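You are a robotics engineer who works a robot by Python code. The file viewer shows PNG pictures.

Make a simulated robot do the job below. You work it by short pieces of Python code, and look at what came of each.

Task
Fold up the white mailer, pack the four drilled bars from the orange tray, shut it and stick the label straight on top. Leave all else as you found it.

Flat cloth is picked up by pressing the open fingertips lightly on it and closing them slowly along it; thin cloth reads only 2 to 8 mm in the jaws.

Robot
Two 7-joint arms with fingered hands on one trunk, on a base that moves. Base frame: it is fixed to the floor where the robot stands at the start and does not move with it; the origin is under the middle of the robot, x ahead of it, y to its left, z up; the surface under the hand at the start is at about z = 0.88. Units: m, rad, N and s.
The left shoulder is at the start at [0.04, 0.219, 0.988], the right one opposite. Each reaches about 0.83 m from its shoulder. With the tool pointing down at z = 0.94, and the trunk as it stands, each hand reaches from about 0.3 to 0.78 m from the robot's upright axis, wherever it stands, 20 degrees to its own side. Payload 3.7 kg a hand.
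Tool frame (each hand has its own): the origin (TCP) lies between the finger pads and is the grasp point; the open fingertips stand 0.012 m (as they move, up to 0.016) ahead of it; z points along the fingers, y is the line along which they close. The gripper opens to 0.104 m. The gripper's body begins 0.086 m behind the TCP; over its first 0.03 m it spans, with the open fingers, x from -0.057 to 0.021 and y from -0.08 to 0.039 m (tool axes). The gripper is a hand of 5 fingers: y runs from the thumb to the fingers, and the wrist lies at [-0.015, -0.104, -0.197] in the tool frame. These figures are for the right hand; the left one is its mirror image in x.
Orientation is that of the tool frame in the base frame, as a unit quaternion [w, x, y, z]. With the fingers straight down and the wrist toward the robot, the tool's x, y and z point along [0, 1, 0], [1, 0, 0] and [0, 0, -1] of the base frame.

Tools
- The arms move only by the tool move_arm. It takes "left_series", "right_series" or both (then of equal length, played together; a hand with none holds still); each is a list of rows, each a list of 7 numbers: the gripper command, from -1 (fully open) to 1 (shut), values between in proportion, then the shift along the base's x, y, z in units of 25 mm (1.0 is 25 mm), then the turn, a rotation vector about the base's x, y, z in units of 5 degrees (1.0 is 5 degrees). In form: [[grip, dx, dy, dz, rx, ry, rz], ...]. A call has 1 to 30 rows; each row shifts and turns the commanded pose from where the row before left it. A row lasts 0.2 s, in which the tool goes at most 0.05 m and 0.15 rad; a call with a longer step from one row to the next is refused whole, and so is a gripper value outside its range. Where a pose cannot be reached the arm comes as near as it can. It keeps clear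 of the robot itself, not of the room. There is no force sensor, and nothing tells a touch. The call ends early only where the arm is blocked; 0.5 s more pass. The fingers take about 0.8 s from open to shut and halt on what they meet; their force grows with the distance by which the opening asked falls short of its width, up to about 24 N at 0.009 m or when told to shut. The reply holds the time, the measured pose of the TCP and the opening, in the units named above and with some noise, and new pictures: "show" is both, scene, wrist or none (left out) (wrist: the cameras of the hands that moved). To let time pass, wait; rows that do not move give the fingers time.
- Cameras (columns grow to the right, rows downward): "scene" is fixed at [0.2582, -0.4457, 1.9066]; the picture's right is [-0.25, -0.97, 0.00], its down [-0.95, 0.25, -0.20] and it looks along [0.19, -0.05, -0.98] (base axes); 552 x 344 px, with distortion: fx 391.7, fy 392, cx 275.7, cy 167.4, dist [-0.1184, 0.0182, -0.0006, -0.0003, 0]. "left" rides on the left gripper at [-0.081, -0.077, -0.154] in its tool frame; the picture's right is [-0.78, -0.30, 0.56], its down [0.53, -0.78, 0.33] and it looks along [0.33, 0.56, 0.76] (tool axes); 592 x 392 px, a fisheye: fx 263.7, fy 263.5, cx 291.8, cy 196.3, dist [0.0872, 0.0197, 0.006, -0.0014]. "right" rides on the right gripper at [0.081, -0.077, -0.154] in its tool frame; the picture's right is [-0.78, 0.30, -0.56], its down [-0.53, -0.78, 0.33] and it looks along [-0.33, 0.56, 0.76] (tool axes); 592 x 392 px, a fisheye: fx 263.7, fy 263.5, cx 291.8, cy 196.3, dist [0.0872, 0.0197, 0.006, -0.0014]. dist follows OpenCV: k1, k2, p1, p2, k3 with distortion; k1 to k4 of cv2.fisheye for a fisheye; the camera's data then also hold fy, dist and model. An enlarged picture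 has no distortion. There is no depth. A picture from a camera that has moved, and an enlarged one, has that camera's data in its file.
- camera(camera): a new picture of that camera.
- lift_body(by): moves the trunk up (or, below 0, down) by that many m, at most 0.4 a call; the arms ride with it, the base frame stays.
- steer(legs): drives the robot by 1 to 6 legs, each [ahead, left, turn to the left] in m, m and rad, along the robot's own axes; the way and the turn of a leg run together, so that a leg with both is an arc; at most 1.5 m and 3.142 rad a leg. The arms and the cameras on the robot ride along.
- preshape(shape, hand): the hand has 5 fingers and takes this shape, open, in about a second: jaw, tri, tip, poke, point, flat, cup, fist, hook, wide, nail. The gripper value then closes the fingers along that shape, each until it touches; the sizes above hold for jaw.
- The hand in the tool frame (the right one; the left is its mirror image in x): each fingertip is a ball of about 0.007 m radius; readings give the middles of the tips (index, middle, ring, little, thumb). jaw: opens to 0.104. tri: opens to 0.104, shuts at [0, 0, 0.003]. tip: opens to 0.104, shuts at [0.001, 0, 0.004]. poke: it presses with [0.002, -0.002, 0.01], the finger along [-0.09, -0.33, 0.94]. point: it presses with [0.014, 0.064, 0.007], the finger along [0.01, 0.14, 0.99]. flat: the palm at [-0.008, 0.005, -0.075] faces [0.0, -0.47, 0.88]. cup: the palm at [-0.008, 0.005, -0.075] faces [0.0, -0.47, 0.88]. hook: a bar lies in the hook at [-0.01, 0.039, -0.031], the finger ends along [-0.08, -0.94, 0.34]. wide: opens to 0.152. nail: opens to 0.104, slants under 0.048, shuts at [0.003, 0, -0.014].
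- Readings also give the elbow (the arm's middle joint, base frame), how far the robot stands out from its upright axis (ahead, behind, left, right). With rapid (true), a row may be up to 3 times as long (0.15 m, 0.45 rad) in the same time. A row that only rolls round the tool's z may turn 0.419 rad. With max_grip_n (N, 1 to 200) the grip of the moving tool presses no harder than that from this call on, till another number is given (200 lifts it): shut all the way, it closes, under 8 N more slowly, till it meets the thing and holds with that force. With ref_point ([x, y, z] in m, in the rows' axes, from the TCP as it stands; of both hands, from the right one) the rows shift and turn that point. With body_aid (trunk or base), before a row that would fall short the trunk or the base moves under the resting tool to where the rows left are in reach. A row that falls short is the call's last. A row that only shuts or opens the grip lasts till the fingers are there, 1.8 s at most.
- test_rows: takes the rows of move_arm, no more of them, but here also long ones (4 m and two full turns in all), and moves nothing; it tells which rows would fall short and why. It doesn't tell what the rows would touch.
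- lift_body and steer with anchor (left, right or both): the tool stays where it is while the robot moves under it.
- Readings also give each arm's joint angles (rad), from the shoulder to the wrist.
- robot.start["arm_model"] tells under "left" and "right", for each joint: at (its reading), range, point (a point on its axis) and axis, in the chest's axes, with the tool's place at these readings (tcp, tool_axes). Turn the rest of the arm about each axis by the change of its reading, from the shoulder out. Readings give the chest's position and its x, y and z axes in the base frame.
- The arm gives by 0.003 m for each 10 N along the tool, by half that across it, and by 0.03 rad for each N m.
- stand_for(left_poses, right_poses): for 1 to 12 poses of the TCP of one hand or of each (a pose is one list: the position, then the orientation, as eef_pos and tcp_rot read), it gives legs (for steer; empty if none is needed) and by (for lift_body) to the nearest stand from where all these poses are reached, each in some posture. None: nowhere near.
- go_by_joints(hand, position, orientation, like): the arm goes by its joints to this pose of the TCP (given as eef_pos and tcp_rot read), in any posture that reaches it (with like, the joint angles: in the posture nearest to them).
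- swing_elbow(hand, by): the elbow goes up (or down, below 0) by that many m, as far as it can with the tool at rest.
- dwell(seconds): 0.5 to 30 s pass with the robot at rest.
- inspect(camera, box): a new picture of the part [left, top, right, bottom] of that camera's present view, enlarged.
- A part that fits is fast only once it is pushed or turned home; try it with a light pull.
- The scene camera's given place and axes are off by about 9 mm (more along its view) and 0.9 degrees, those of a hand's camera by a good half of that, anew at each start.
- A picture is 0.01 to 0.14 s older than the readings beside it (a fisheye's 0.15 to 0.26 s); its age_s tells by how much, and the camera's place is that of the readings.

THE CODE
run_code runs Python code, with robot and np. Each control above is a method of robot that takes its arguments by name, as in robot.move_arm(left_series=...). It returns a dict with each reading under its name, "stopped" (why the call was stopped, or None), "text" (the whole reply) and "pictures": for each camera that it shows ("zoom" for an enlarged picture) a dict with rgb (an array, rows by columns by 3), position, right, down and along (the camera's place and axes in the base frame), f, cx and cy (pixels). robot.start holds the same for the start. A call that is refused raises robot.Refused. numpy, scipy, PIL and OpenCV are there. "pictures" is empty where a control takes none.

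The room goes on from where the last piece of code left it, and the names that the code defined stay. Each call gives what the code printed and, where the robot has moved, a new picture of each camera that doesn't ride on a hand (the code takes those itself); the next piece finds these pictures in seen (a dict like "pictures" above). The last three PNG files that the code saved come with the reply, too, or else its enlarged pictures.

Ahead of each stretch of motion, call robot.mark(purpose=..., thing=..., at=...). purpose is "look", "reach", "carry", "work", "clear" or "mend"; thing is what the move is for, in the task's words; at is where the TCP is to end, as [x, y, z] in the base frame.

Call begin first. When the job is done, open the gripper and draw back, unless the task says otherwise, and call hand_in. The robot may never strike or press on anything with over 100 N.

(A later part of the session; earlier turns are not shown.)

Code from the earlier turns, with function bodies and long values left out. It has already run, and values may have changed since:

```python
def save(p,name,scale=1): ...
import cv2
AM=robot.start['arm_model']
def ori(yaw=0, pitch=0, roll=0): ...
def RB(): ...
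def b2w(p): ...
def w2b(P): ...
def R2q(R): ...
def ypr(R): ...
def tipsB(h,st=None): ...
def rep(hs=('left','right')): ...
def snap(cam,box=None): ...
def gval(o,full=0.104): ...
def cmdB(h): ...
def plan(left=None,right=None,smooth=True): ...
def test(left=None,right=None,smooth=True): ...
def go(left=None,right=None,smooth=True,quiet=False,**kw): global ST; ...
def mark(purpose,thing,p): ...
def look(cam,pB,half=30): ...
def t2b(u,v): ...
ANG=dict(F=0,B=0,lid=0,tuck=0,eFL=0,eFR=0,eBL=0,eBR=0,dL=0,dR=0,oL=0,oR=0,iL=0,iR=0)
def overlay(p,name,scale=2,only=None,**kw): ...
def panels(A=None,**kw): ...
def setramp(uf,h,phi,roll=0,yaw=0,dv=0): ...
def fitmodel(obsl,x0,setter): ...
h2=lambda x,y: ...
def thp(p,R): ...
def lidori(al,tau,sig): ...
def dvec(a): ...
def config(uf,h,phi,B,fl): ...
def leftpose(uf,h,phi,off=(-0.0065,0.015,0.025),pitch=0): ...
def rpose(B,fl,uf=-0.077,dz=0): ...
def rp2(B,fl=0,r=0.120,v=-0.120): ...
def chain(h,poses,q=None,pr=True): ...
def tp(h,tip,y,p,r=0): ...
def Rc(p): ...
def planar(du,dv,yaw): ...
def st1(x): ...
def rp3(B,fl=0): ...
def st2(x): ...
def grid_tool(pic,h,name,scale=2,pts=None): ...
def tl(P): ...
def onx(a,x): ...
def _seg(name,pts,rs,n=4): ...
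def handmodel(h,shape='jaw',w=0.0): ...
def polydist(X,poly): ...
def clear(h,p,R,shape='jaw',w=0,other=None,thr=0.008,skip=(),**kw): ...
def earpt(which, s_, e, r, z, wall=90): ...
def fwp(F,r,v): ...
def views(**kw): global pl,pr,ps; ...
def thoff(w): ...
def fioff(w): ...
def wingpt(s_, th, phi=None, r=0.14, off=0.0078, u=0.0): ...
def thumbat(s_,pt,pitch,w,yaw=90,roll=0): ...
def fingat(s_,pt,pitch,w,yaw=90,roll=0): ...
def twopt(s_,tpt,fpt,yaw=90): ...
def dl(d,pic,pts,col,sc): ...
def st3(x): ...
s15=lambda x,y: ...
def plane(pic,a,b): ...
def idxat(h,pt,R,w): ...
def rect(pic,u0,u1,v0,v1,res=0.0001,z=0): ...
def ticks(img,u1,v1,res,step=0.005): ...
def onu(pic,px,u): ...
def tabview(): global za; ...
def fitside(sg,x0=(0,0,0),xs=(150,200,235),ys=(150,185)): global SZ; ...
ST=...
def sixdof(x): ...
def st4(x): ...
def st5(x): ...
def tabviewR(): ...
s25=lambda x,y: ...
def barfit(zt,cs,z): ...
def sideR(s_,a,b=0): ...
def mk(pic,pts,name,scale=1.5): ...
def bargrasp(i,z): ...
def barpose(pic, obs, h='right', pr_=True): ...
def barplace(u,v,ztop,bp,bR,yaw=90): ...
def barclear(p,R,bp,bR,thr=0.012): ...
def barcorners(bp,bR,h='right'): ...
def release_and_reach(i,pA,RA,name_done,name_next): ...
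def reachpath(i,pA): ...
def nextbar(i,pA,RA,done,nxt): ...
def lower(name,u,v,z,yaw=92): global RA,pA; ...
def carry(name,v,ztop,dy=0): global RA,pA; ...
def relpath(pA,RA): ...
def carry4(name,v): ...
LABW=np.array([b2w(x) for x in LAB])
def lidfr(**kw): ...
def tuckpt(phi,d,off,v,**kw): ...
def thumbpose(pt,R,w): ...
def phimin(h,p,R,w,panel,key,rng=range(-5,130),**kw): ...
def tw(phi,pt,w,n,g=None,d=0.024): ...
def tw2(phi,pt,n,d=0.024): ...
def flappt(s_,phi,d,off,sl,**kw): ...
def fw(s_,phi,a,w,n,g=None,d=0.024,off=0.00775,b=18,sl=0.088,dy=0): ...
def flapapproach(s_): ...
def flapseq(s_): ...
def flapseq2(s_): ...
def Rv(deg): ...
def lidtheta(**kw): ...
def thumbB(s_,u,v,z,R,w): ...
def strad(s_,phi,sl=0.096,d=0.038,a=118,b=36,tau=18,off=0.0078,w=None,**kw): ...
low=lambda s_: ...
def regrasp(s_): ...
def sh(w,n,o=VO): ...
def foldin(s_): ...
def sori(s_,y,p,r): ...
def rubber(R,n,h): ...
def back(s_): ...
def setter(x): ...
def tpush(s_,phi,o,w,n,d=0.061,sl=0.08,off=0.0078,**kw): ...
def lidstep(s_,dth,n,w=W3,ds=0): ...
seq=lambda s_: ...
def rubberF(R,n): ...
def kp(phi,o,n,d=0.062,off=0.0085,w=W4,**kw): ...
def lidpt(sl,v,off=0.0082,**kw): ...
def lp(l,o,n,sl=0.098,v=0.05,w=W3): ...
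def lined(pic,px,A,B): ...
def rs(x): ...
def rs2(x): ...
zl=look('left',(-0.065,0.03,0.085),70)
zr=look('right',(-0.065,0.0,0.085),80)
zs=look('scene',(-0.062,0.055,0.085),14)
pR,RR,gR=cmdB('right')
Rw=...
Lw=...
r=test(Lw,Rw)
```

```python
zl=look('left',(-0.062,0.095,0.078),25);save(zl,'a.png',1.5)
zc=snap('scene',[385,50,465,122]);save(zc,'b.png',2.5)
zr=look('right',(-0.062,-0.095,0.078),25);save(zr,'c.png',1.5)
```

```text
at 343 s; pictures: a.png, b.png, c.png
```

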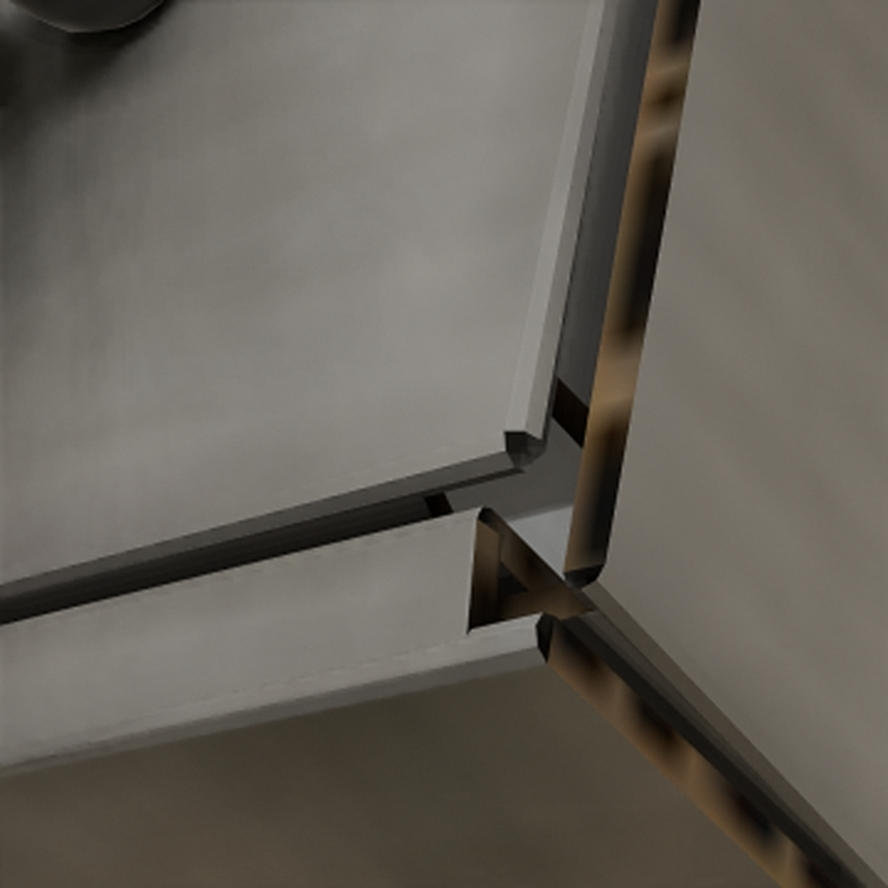

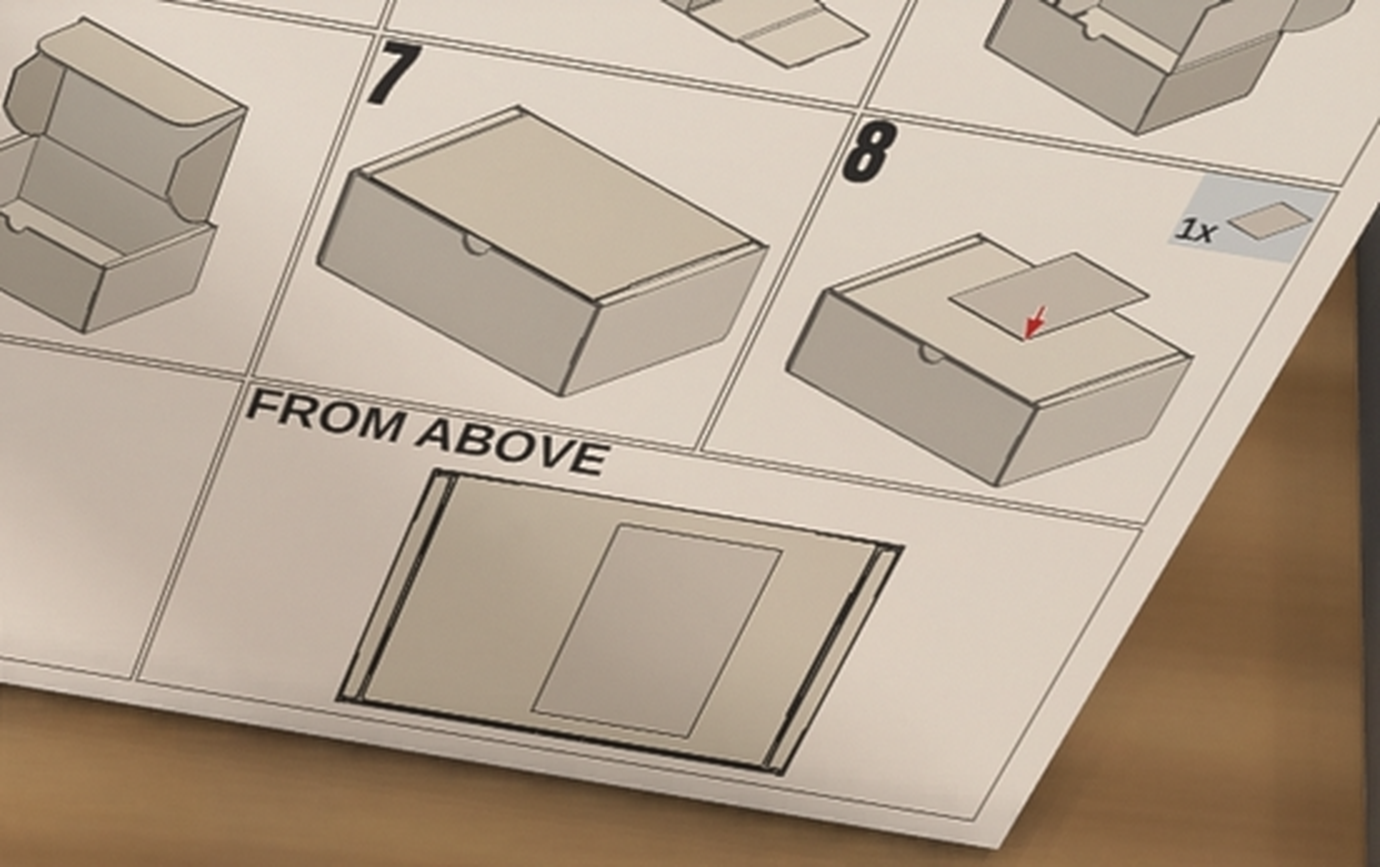

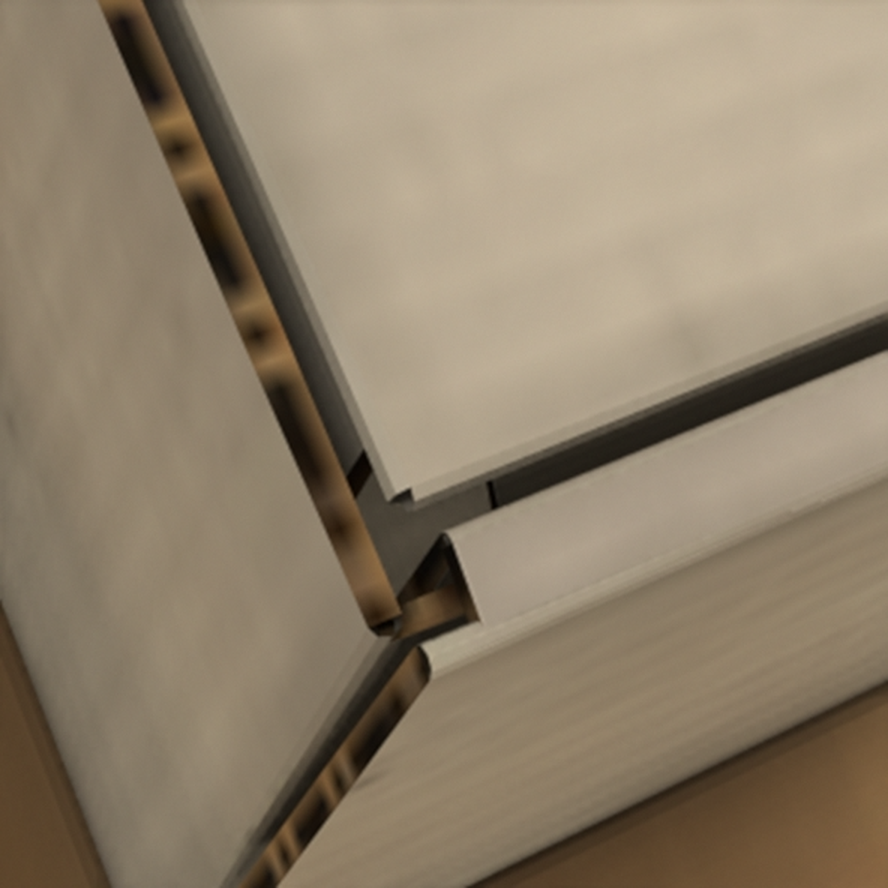

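```python
Hm=cv2.getPerspectiveTransform(np.float32([(436,469),(905,547),(781,775),(337,699)]),np.float32([(0.0705,0.1105),(0.0705,-0.1105),(-0.0705,-0.1105),(-0.0705,0.1105)]))
Lc_=cv2.perspectiveTransform(np.float32([[(621,524),(783,551),(689,738),(531,711)]]),Hm)[0];print(Lc_,Lc_.mean(0))
LAB=np.array([w2b(x) for x in LABW]);print(LAB.round(4))
ld=(LAB[0]+LAB[1]-LAB[2]-LAB[3]);ld/=np.linalg.norm(ld);LY=np.degrees(np.arctan2(ld[1],ld[0]));LN=(LAB[2]+LAB[3])/2;print(LY,LN)
print('table corners',[t2b(x).round(3) for x in ([-0.1865,0.2795,0],[0.46,0.2795,0])])
print('chest',w2b(ST['chest position']),ST['trunk travel left (down, up)'],ST['stands out'])
for pt in (40,50,60):
    q=chain('left',[(np.array((0.05,0.15,0.15)),ori(-40,35)),(LN+0.012*ld,ori(LY,pt))])
def pose7(p,R): return [float(v) for v in b2w(p)]+[float(v) for v in R2q(RB()@R)]
for pt in (45,60):
    r=robot.stand_for(left_poses=[pose7(LN+0.012*ld,ori(LY,pt))]);print(r['text'][:300])
r=robot.stand_for(left_poses=[pose7(LN+0.012*ld,ori(LY,58)),pose7(np.array((-0.043,-0.017,0.097)),ori(0,75))]);print(r['text'][:300])
```

```text
[[ 0.0573  0.0178]
 [ 0.0573 -0.0588]
 [-0.0579 -0.06  ]
 [-0.0578  0.0181]] [-0.0003 -0.0207]
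[[ 0.4654  0.1591  0.0709]
 [ 0.4411  0.0866  0.071 ]
 [ 0.3331  0.1227  0.0698]
 [ 0.3573  0.1953  0.0701]
 [ 0.3533  0.1038  0.0693]
 [ 0.3848  0.199   0.0693]
 [ 0.3575  0.092  -0.002 ]]
-18.495833860075546 [0.3452 0.159  0.07  ]
Traceback (most recent call last):
  File "code214", line 5, in <module>
    print('table corners',[t2b(x).round(3) for x in ([-0.1865,0.2795,0],[0.46,0.2795,0])])
                           ~~~^^^
TypeError: t2b() missing 1 required positional argument: 'v'
at 343 s; pictures: none, as the robot has not moved
```

```python
print('table corners',[np.round(t2b(*x),3) for x in ([-0.1865,0.2795],[0.46,0.2795],[-0.1865,-0.3])])
print('chest',w2b(ST['chest position']),ST['trunk travel left (down, up)'],ST['stands out'])
for pt in (40,50,60):
    q=chain('left',[(np.array((0.05,0.15,0.15)),ori(-40,35)),(LN+0.012*ld,ori(LY,pt))])
def pose7(p,R): return [float(v) for v in b2w(p)]+[float(v) for v in R2q(RB()@R)]
for pt in (45,60):
    r=robot.stand_for(left_poses=[pose7(LN+0.012*ld,ori(LY,pt))]);print(r['text'][:300])
r=robot.stand_for(left_poses=[pose7(LN+0.012*ld,ori(LY,58)),pose7(np.array((-0.043,-0.02,0.097)),ori(0,75))]);print(r['text'][:300])
print([np.round(x,3) for x in AM['left']['point']])
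```

```text
table corners [array([-0.121,  0.242,  0.   ]), array([0.524, 0.197, 0.   ]), array([-0.161, -0.336,  0.   ])]
chest [-0.4651  0.0024  0.2293] [-0.345, 0.126] [0.504, 0.375, 0.565, 0.549]
[0.05 0.15 0.15] [ 0.82  1.12 -0.58  2.15  1.14 -0.75  0.3 ] e 0.0000 m 0.36 wr [-0.09  0.29  0.25] elb [-0.27  0.49  0.14] cam [-0.12  0.19  0.23]
[0.357 0.155 0.07 ] [ 1.19  0.37 -0.81  0.77  0.99 -0.36 -0.12] e 0.0000 m 0.73 wr [0.17 0.23 0.15] elb [-0.12  0.3   0.13] cam [0.18 0.13 0.14]
[0.05 0.15 0.15] [ 0.82  1.12 -0.58  2.15  1.14 -0.75  0.3 ] e 0.0000 m 0.36 wr [-0.09  0.29  0.25] elb [-0.27  0.49  0.14] cam [-0.12  0.19  0.23]
[0.357 0.155 0.07 ] [ 1.15  0.42 -0.94  0.81  0.95 -0.09  0.04] e 0.0001 m 0.78 wr [0.15 0.24 0.12] elb [-0.13  0.32  0.12] cam [0.17 0.13 0.11]
[0.05 0.15 0.15] [ 0.82  1.12 -0.58  2.15  1.14 -0.75  0.3 ] e 0.0000 m 0.36 wr [-0.09  0.29  0.25] elb [-0.27  0.49  0.14] cam [-0.12  0.19  0.23]
[0.357 0.155 0.07 ] [ 1.07  0.39 -0.88  0.77  0.7   0.15  0.22] e 0.0000 m 0.73 wr [0.15 0.24 0.08] elb [-0.13  0.31  0.1 ] cam [0.17 0.13 0.08]
legs: [[0.15, 0.0, 0.0]]
by: 0.0
legs: [[0.075, 0.0, 0.0]]
by: -0.1
legs: [[0.15, 0.0, 0.0]]
by: 0.1
[array([0.04 , 0.153, 0.   ]), array([0.04 , 0.221, 0.   ]), array([0.114, 0.225, 0.06 ]), array([0.285, 0.213, 0.202]), array([0.319, 0.134, 0.245]), array([ 0.359, -0.049,  0.313]), array([ 0.392, -0.049,  0.269])]
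at 343 s; pictures: scene
```

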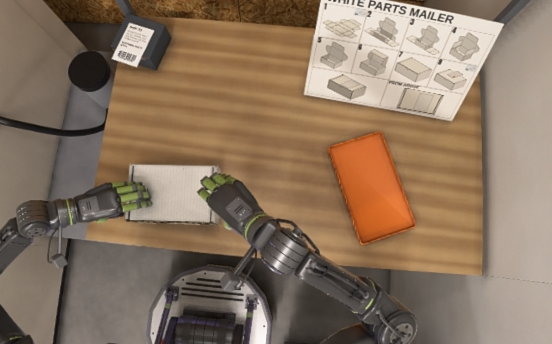

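```python
pL,RL,gL=cmdB('left')
PG=58
Rg=ori(LY,PG);WG=0.036
pre=LN-0.035*ld+[0,0,0.018]
Lup=[(pL+[0,0,-0.0018],RL,gL,-1.5),(pL+[0,0,-0.0018],RL,gL,-0.5),(pL+[0,0.004,0.03],RL,gL,-2),(np.array((-0.02,0.12,0.15)),ori(-63,27),gval(0.07),-2)]
Lgo=[(np.array((0.07,0.165,0.175)),ori(-48,37),gval(0.055),0.04),(np.array((0.2,0.19,0.15)),ori(-28,50),gval(0.04),0.04),(pre-0.03*ld+[0,0,0.02],ori(LY-1,PG-1),gval(WG),0.035),(pre,Rg,gval(WG),-2)]
PS,RW=plan(Lup+Lgo,None)
for b in PS['left']: print(b[0],ypr(b[1]).round(0),clear('left',b[0],b[1],'jaw',0.104*(1-b[2])/2,thr=0.03,skip=('eFL','eBL','eFR','eBR','iL','iR','dL','dR','tuck')))
r=test(Lup+Lgo+[(LN+0.012*ld,Rg,gval(WG),-3)],None)
q=chain('left',[w[:2] for w in Lgo]+[(LN+0.012*ld,Rg),(LN+[0,0,0.09],Rg),(np.array((0.15,0.12,0.19)),ori(-12,62)),(np.array((-0.03,0.0,0.17)),ori(0,68)),(np.array((-0.045,-0.02,0.104)),ori(0,77))])
```

```text
[-0.0403  0.094   0.0668] [-70.  24.  -1.] thumb/F:24(z45) index/lid:-4(z82) middle/lid:-4(z82) ring/lid:-0(z86) little/lid:12(z98) thumb/oL:16(z45)
[-0.0403  0.094   0.0666] [-70.  24.  -1.] thumb/F:24(z44) index/lid:-4(z82) middle/lid:-4(z82) ring/lid:-1(z86) little/lid:12(z98) thumb/oL:16(z44)
[-0.0403  0.095   0.0764] [-70.  24.  -1.] thumb/F:25(z54) index/lid:6(z92) middle/lid:6(z92) ring/lid:9(z95) little/lid:21(z108) thumb/oL:17(z54)
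[-0.0403  0.0977  0.0967] [-70.  24.  -1.] thumb/F:28(z74) index/lid:26(z112) middle/lid:26(z112) ring/lid:30(z116) thumb/oL:20(z74)
[-0.0351  0.1053  0.1225] [-67.  25.  -1.] 
[-0.0219  0.1184  0.1481] [-63.  27.  -0.] 
[0.0021 0.1347 0.1619] [-58.  30.   0.] 
[0.0402 0.1539 0.1721] [-52.  34.   0.] 
[0.0784 0.1674 0.1748] [-47.  38.   0.] 
[0.1167 0.1776 0.1705] [-41.  42.   1.] 
[0.156  0.1858 0.1622] [-35.  45.   1.] 
[0.193  0.1899 0.1521] [-29.  49.   0.] 
[0.2273 0.1886 0.1393] [-26.  52.   0.] 
[0.2599 0.1842 0.1219] [-22.  55.   0.] 
[0.2844 0.1794 0.1069] [-19.  57.   0.] 
[0.3011 0.175  0.0961] [-19.  58.   0.] 
[0.312  0.1701 0.0876] [-18.  58.   0.] 
20 rows: every row is in reach
left fingertips at the last pose, as now bent (base frame): [[0.848, -0.208, 0.989], [0.858, -0.195, 0.991], [0.864, -0.179, 0.992], [0.862, -0.16, 1.001], [0.81, -0.175, 0.91]]
[0.07  0.165 0.175] [ 0.87  1.09 -0.54  1.96  1.56 -0.75 -0.13] e 0.0000 m 0.55 wr [-0.05  0.32  0.27] elb [-0.26  0.49  0.14] cam [-0.09  0.23  0.25]
[0.2  0.19 0.15] [ 0.81  0.85 -0.57  1.69  0.92 -0.46  0.17] e 0.0000 m 0.82 wr [0.01 0.31 0.2 ] elb [-0.22  0.44  0.09] cam [0.01 0.2  0.19]
[0.284 0.18  0.107] [ 0.81  0.55 -0.52  1.35  0.59 -0.25  0.18] e 0.0000 m 0.95 wr [0.08 0.27 0.13] elb [-0.19  0.36  0.05] cam [0.1  0.16 0.13]
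[0.312 0.17  0.088] [ 0.87  0.47 -0.58  1.16  0.59 -0.13  0.15] e 0.0001 m 0.88 wr [0.11 0.25 0.1 ] elb [-0.17  0.34  0.06] cam [0.12 0.15 0.1 ]
[0.357 0.155 0.07 ] [ 1.09  0.4  -0.89  0.79  0.72  0.1   0.22] e 0.0001 m 0.75 wr [0.15 0.24 0.09] elb [-0.13  0.31  0.1 ] cam [0.17 0.13 0.09]
[0.345 0.159 0.16 ] [ 1.1   0.44 -0.69  1.02  0.72 -0.18  0.11] e 0.0000 m 0.84 wr [0.14 0.24 0.18] elb [-0.14  0.33  0.11] cam [0.16 0.14 0.18]
[0.15 0.12 0.19] [ 0.52  0.22 -0.21  2.06  0.02 -0.8   0.29] e 0.0002 m 0.46 wr [-0.06  0.18  0.19] elb [-0.23  0.27 -0.03] cam [-0.04  0.08  0.19]
[-0.03  0.    0.17] [-0.07 -0.3  -0.75  2.35 -1.16 -0.73  0.44] e 0.0001 m 0.10 wr [-0.25  0.02  0.15] elb [-0.42  0.11 -0.07] cam [-0.2  -0.08  0.16]
[-0.045 -0.02   0.104] [-0.22 -0.15 -0.76  2.15 -1.89 -0.59  1.29] e 0.0002 m 0.25 wr [-0.26 -0.01  0.05] elb [-0.47  0.16 -0.08] cam [-0.21 -0.1   0.06]
at 343 s; pictures: scene
```

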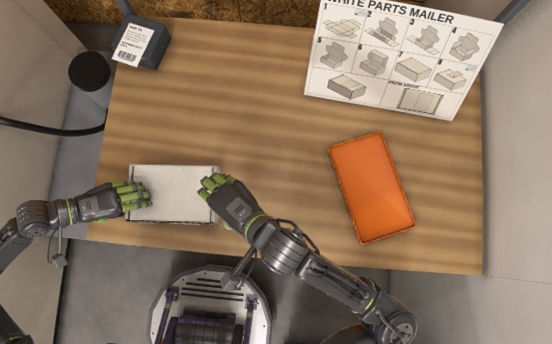

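```python
mark('work','lid of the mailer (press it home)',Lup[0][0]);go(Lup[:2],None)
mark('clear','lid of the mailer',Lup[-1][0]);go(Lup[2:],None,quiet=True)
zr=look('right',(-0.062,-0.095,0.078),25);save(zr,'c.png',1.5)
pr=snap('right');overlay(pr,'b.png',2,only=('lid','F','oL','oR'))
zl=look('left',(-0.03,0.06,0.078),70);save(zl,'a.png',1.5)
```

```text
2 rows, t 343.9
left tcpB [-0.0397  0.0946  0.068 ] ypr [-70.   24.3  -0.7] err [0.0006 0.0006 0.0014] gap 0.0812 q [ 0.75  1.04 -0.65  2.13  1.67 -0.88 -0.36] elb [-0.27  0.48  0.12]
   index [-0.0298  0.0512  0.0833] mid [-0.0135  0.0561  0.0846] thumb [-0.0545  0.1345  0.0456]
at 345 s; pictures: scene, c.png, b.png, a.png
```

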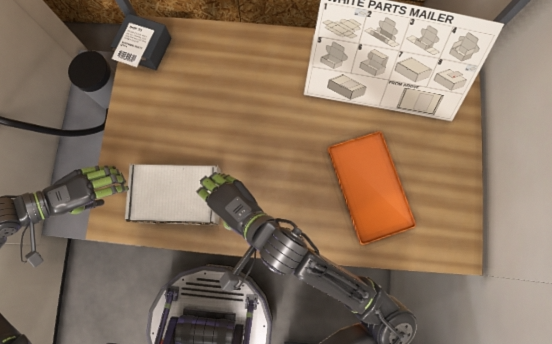

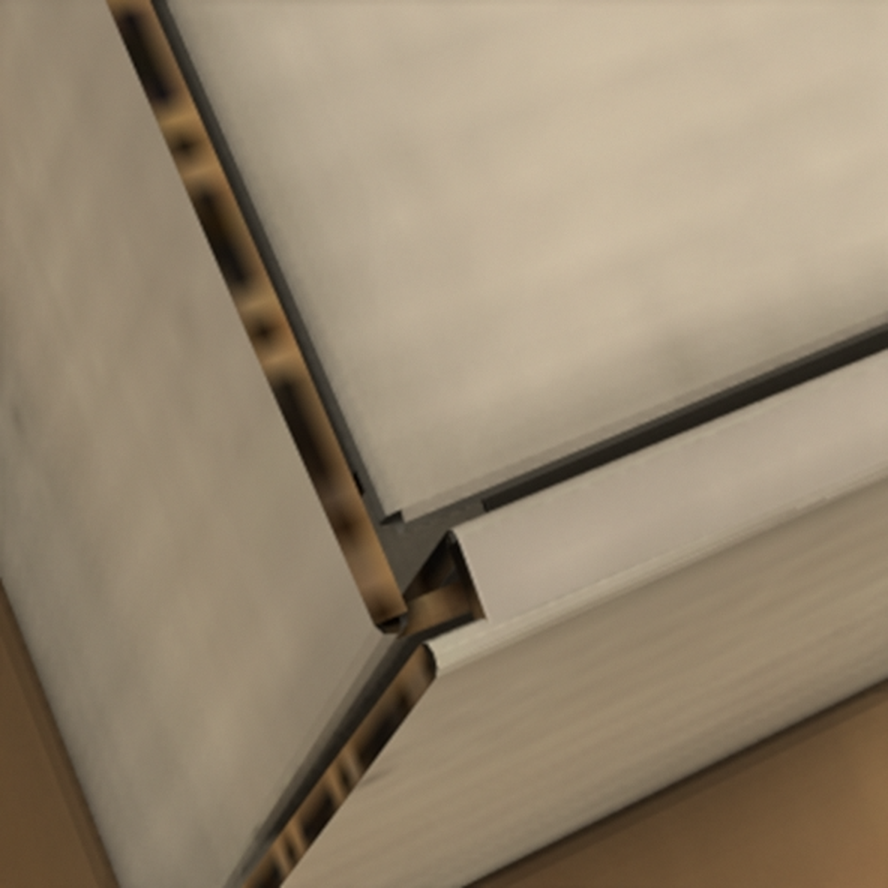

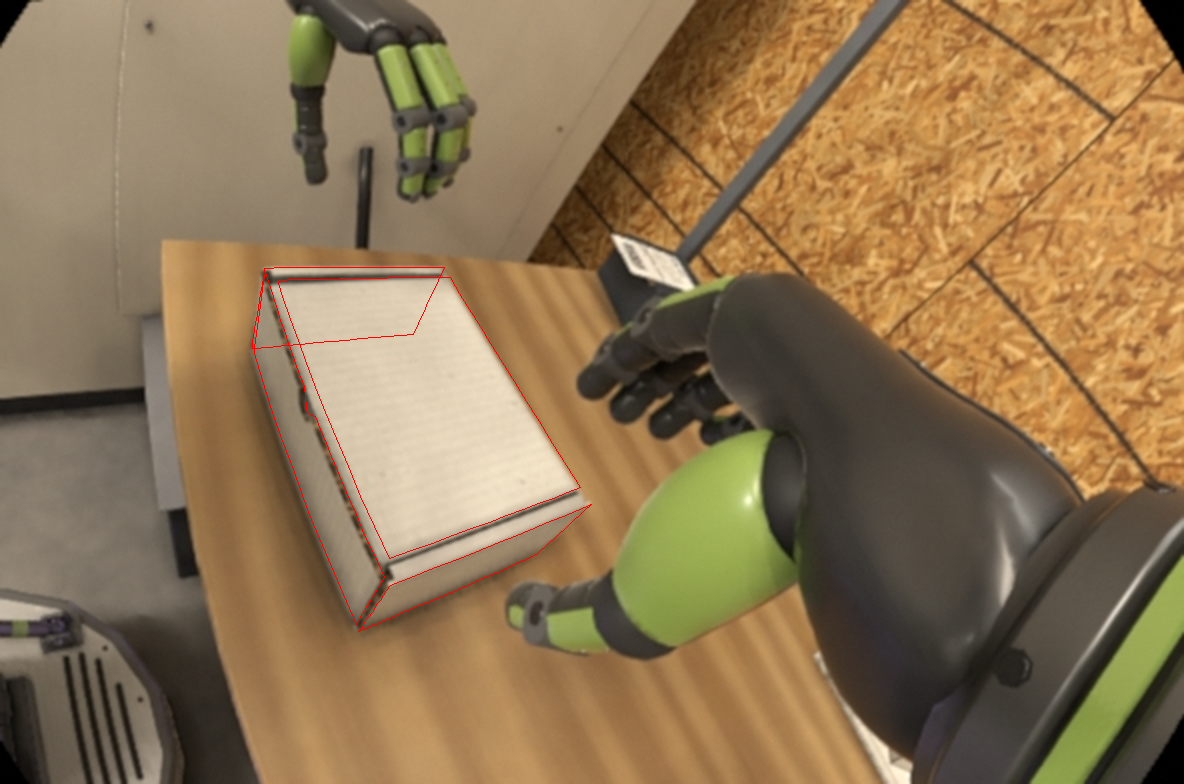

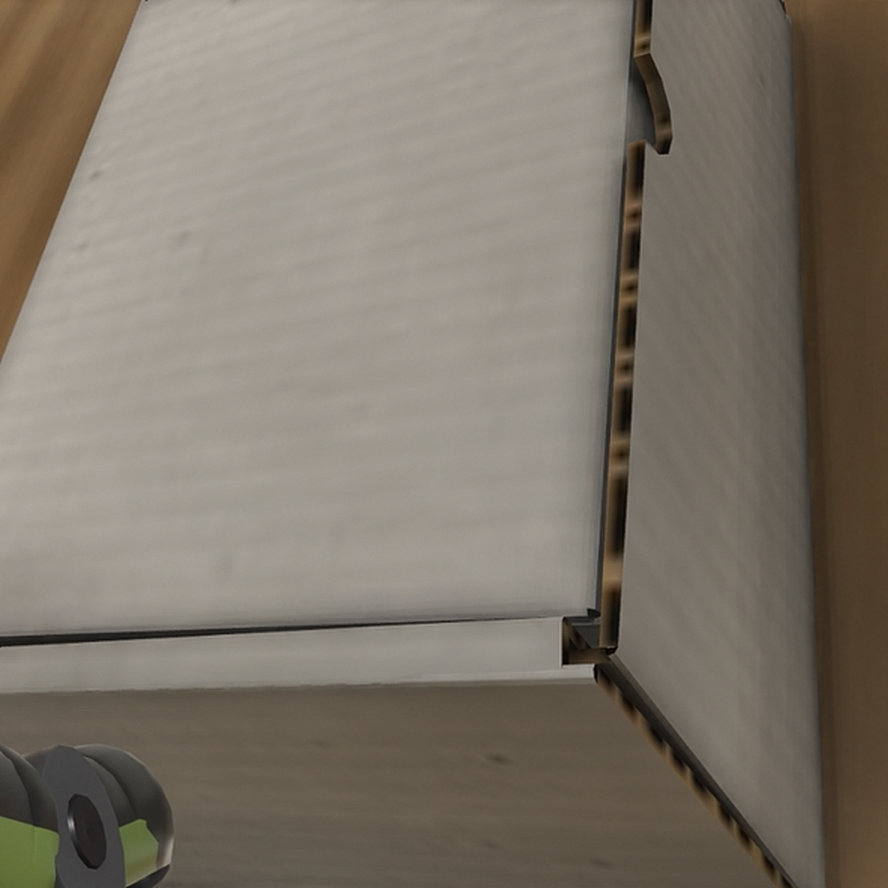

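```python
ZR0=look('right',(-0.062,-0.095,0.078),25)
mark('reach','label on the dispenser',LN+0.012*ld)
go(Lgo,None)
print(np.array(ST['left_fingertips']).round(4))
zl=look('left',LN+0.02*ld,75);mk(zl,LAB[:6],'a.png',1.5)
zr=look('right',LN,25);mk(zr,list(LAB[:6])+list(tipsB('left')),'b.png',1.5)
zs=look('scene',LN,30);mk(zs,list(LAB[:6])+list(tipsB('left')),'c.png',2.5)
```

```text
11 rows, t 347.9
left tcpB [0.3111 0.1694 0.086 ] ypr [-18.4  58.1   0.6] err [-0.001  -0.0007 -0.0016] gap 0.036 q [ 0.87  0.48 -0.56  1.17  0.67 -0.13  0.06] elb [-0.17  0.34  0.05]
   index [0.325  0.1586 0.1046] mid [0.3307 0.1742 0.1053] thumb [0.2997 0.1732 0.0625]
[[-0.0057  0.0247  0.0043]
 [ 0.0109  0.0254  0.0044]
 [ 0.0273  0.0259 -0.0005]
 [ 0.0422  0.0277 -0.012 ]
 [-0.0003 -0.0262  0.0023]]
at 348 s; pictures: scene, a.png, b.png, c.png
```

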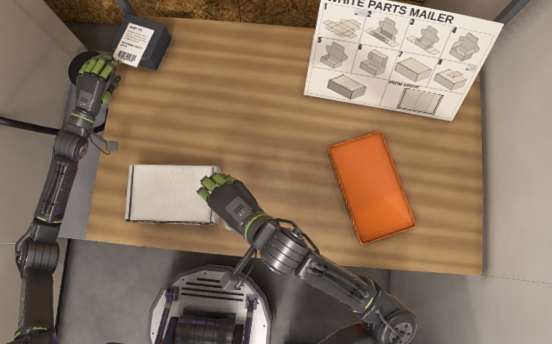

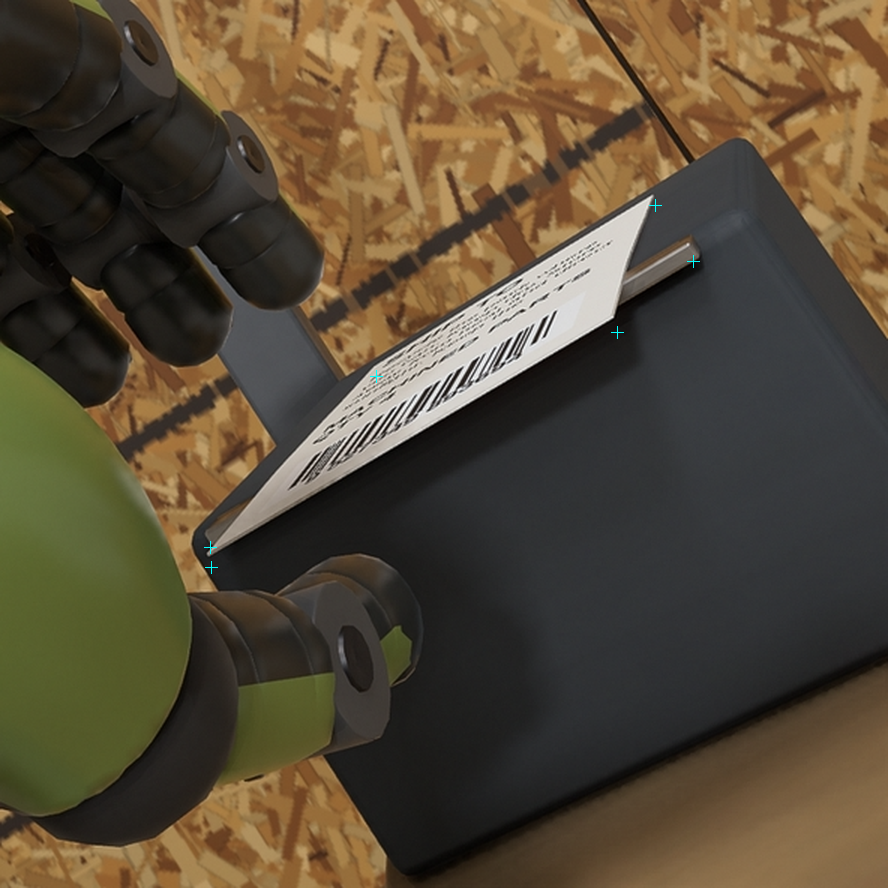

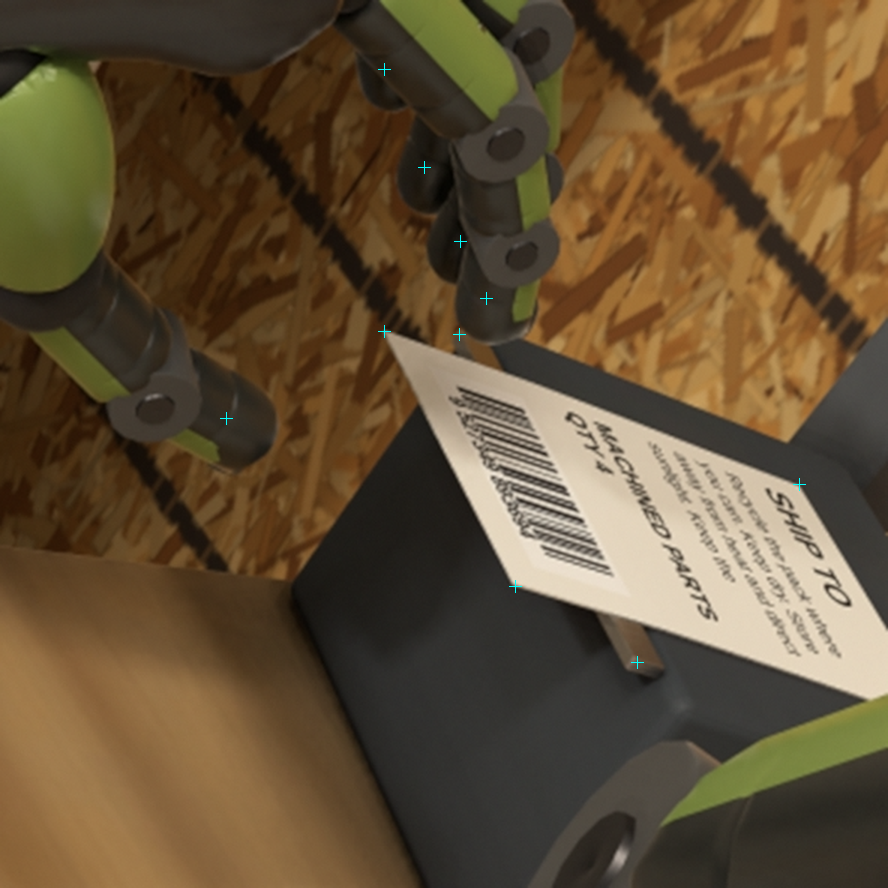

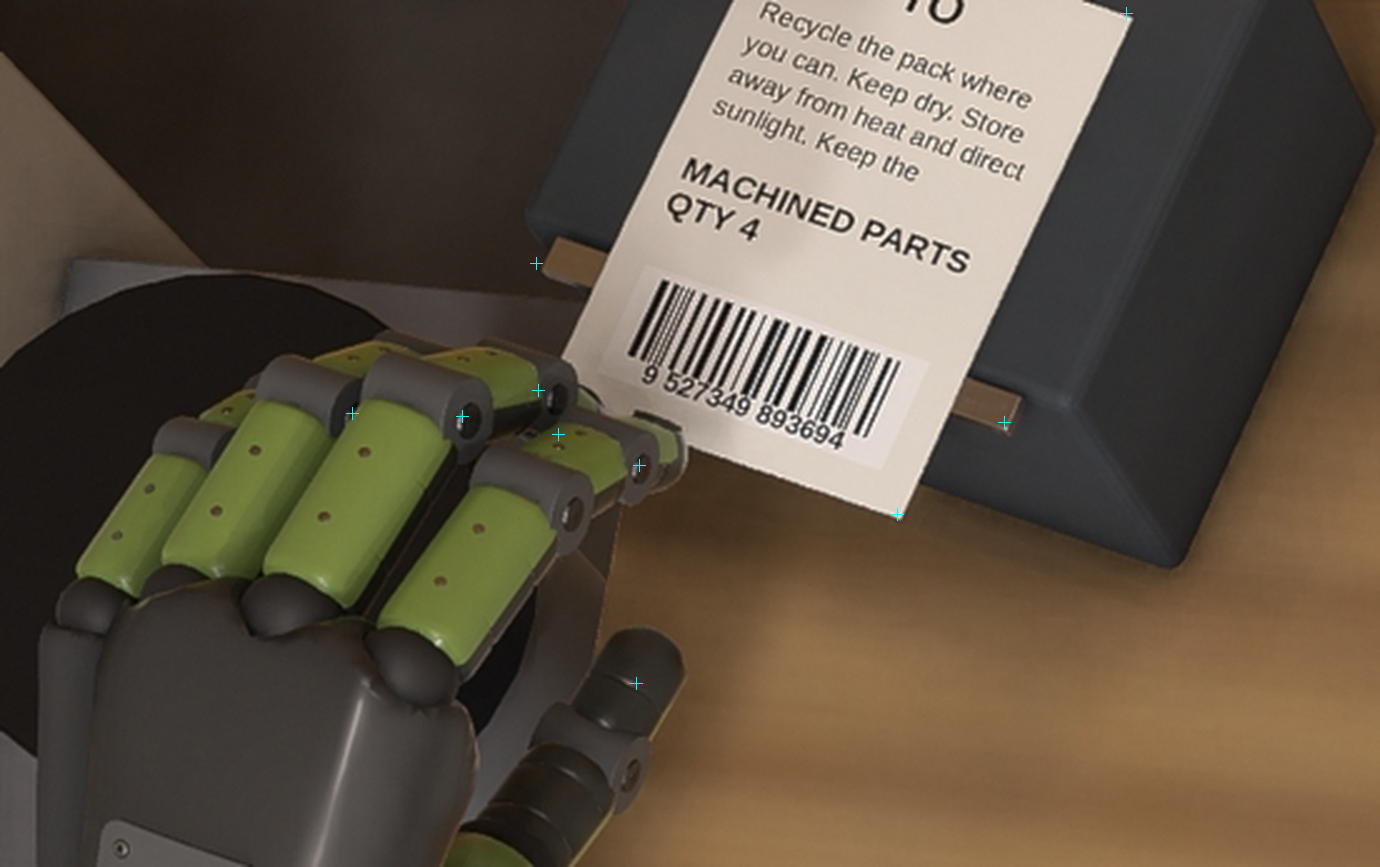

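```python
pl=snap('left'); ps=snap('scene'); pr=snap('right')
mk(pl,list(LAB),'l.png',2); mk(ps,list(LAB),'s.png',2); mk(pr,list(LAB),'r.png',2)
```

```text
at 348 s; pictures: l.png, s.png, r.png
```

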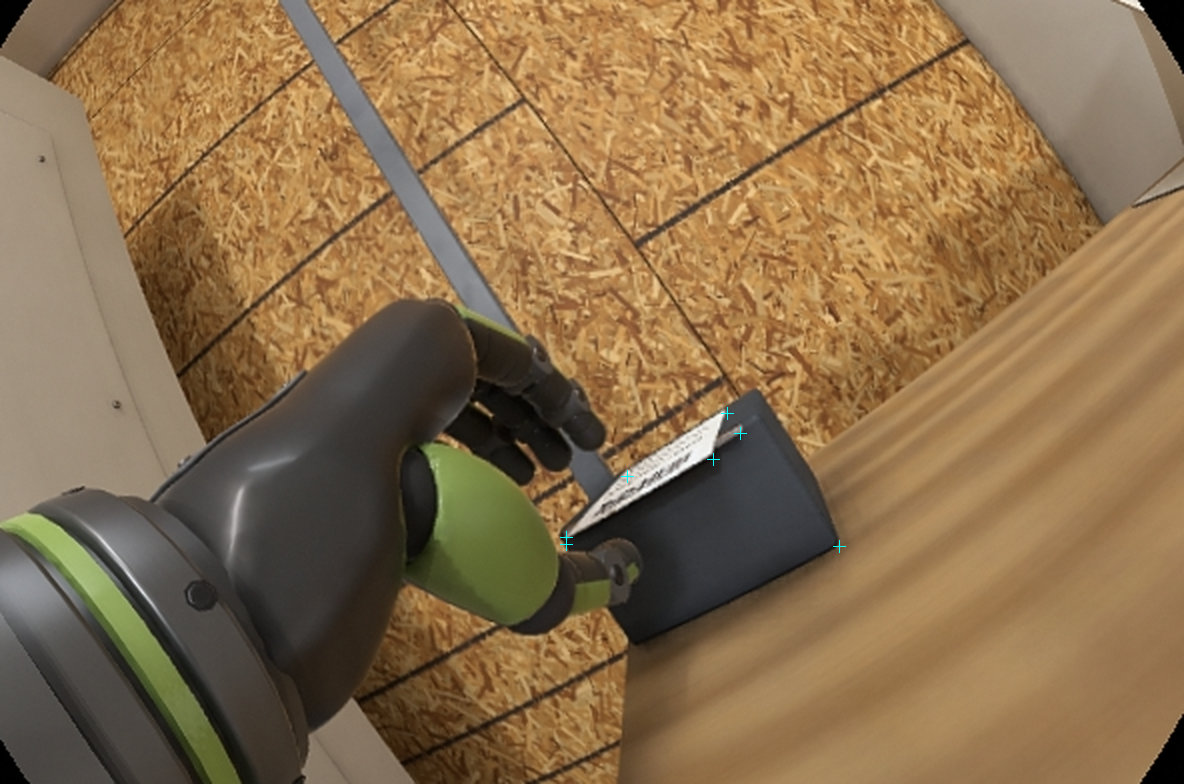

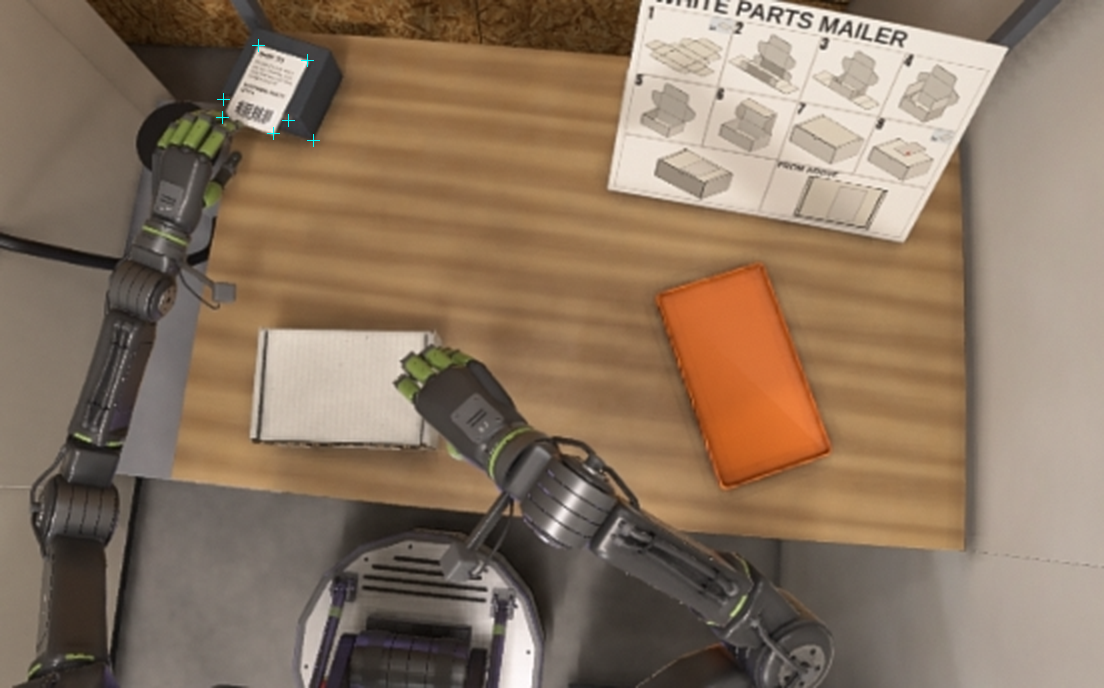

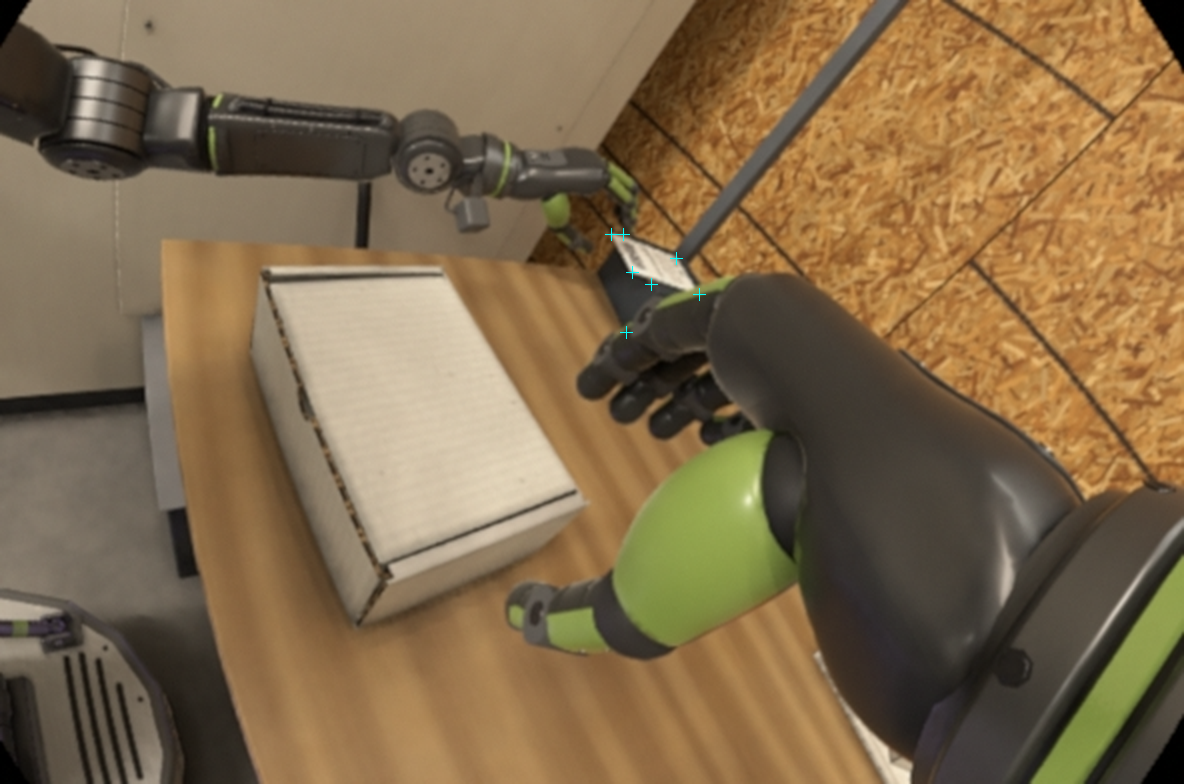

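```python
z=snap('scene',[385,50,490,122]); save(z,'card.png',1.5)
z2=snap('left',[260,180,400,320]); save(z2,'lz.png',1.5)
print(z['rgb'].shape,z2['rgb'].shape)
rep()
print(LAB,LN,ld,WG)
print(robot.start.keys())
print(robot.start['text'][:1500])
```

```text
(347, 552, 3) (592, 592, 3)
left tcpB [0.3111 0.1694 0.086 ] ypr [-18.4  58.1   0.6] err [-0.001  -0.0007 -0.0016] gap 0.036 q [ 0.87  0.48 -0.56  1.17  0.67 -0.13  0.06] elb [-0.17  0.34  0.05]
   index [0.325  0.1586 0.1046] mid [0.3307 0.1742 0.1053] thumb [0.2997 0.1732 0.0625]
right tcpB [-0.0404 -0.1295  0.1921] ypr [44.9 17.9  7.8] err [-0.0004  0.0005  0.0021] gap 0.0695 q [ 1.4   0.98 -0.92  2.11  1.58 -1.1   0.36] elb [-0.27 -0.48  0.2 ]
   index [-0.0149 -0.0967  0.2022] mid [-0.0029 -0.109   0.1996] thumb [-0.0696 -0.1562  0.1761]
[[ 0.4654  0.1591  0.0709]
 [ 0.4411  0.0866  0.071 ]
 [ 0.3331  0.1227  0.0698]
 [ 0.3573  0.1953  0.0701]
 [ 0.3533  0.1038  0.0693]
 [ 0.3848  0.199   0.0693]
 [ 0.3575  0.092  -0.002 ]] [0.3452 0.159  0.07  ] [ 0.9483 -0.3172  0.0089] 0.036
dict_keys(['stopped', 'text', 'clock', 'left_eef_pos', 'left_tcp_rot', 'left_finger_gap', 'left_shape', 'left_fingertips', 'left_joint angles', 'left_elbow', 'right_eef_pos', 'right_tcp_rot', 'right_finger_gap', 'right_shape', 'right_fingertips', 'right_joint angles', 'right_elbow', 'trunk travel left (down, up)', 'robot x, y, heading', 'stands out', 'chest position', 'chest axes', 'pictures', 'arm_model'])
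clock: 0.0
left_eef_pos: [0.4638, -0.069, 1.102]
left_tcp_rot: [-0.001, 0.707, 0.707, 0.0]
left_finger_gap: 0.1035
left_shape: jaw
left_fingertips: [[-0.0057, 0.0573, 0.0028], [0.0113, 0.0584, 0.004], [0.0276, 0.06, 0.0003], [0.0428, 0.0568, -0.0186], [-0.0007, -0.0591, 0.0022]]
left_joint angles: [2.251, 0.033, -1.426, 1.227, -1.587, 1.719, -1.946]
left_elbow: [0.2823, 0.21, 1.1902]
right_eef_pos: [0.3656, -0.4201, 1.0554]
right_tcp_rot: [0.0, 0.707, 0.707, -0.001]
right_finger_gap: 0.1035
right_shape: jaw
right_fingertips: [[0.006, 0.0574, 0.0028], [-0.0102, 0.059, 0.0039], [-0.0285, 0.059, 0.0011], [-0.0429, 0.0571, -0.0193], [-0.0002, -0.0584, 0.0022]]
right_joint angles: [0.354, 1.988, 0.234, 1.819, 1.941, -1.401, 0.325]
right_elbow: [0.0122, -0.5057, 1.1224]
trunk travel left (down, up): [-0.225, 0.246]
robot x, y, heading: [-0.0, 0.0002, 0.002]
stands out: [0.54, 0.428, 0.275, 0.582]
chest position: [0.0006, -0.002, 0.9882]
chest axes: [[1.0, 0.0, -0.0004], [0.0, 1.0, 0.0022], [0.0004, -0.0022, 1.0]]
at 348 s; pictures: card.png, lz.png
```

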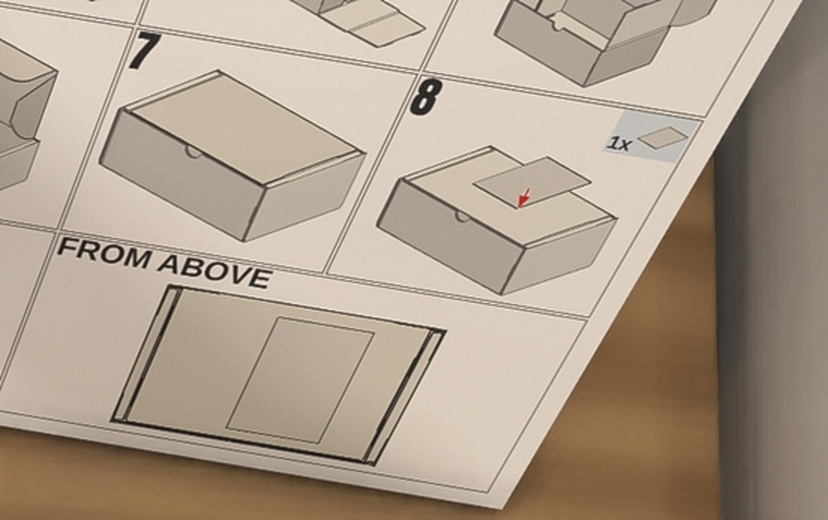

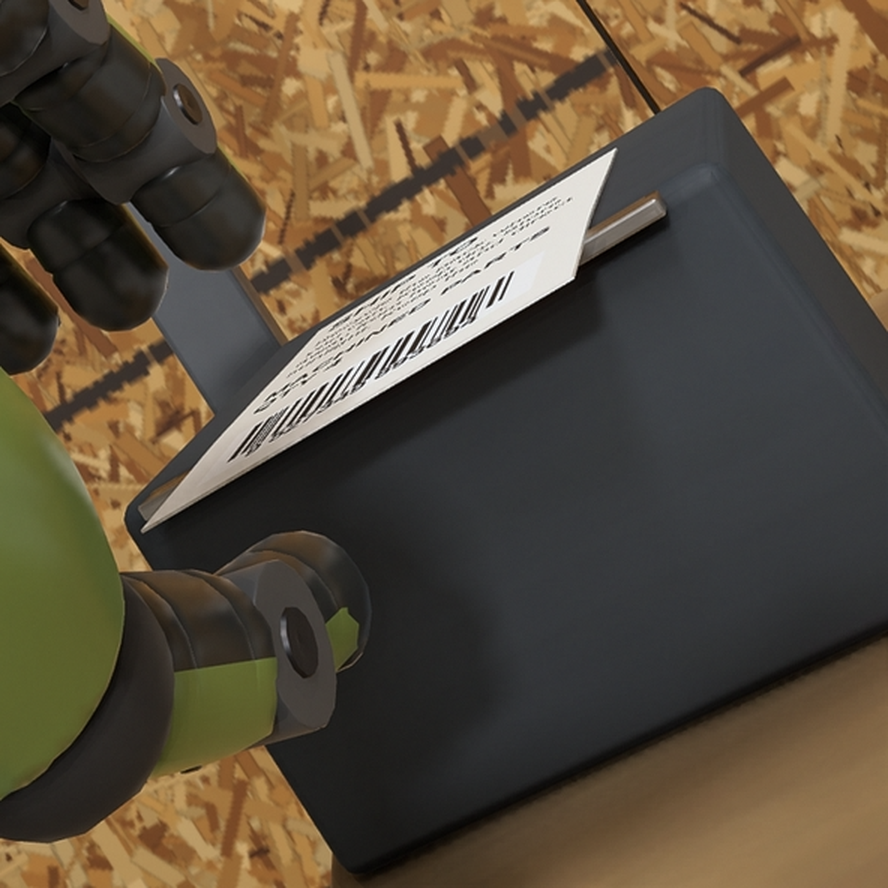

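```python
PG=LN+0.013*np.array([ld[0],ld[1],0]);PG[2]=0.0745
PGc=PG+np.array([0.001,0.0007,0.0015])
mark('reach','label',PG)
go([(PGc,Rg,gval(WG),0.014)],None)
z2=snap('left',[250,170,400,320]); save(z2,'lz.png',1.5)
z3=look('right',LN,35); save(z3,'rz.png',1.3)
z4=look('scene',LN+0.03*ld,30); save(z4,'sz.png',1.6)
```

```text
4 rows, t 349.3
left tcpB [0.3594 0.1531 0.076 ] ypr [-18.7  58.1   0.4] err [ 0.0009 -0.0025  0.    ] gap 0.036 q [ 1.12  0.41 -0.94  0.78  0.8   0.1   0.17] elb [-0.13  0.31  0.11]
   index [0.3734 0.1422 0.0947] mid [0.3791 0.1578 0.0953] thumb [0.3481 0.1567 0.0525]
at 349 s; pictures: scene, lz.png, rz.png, sz.png
```

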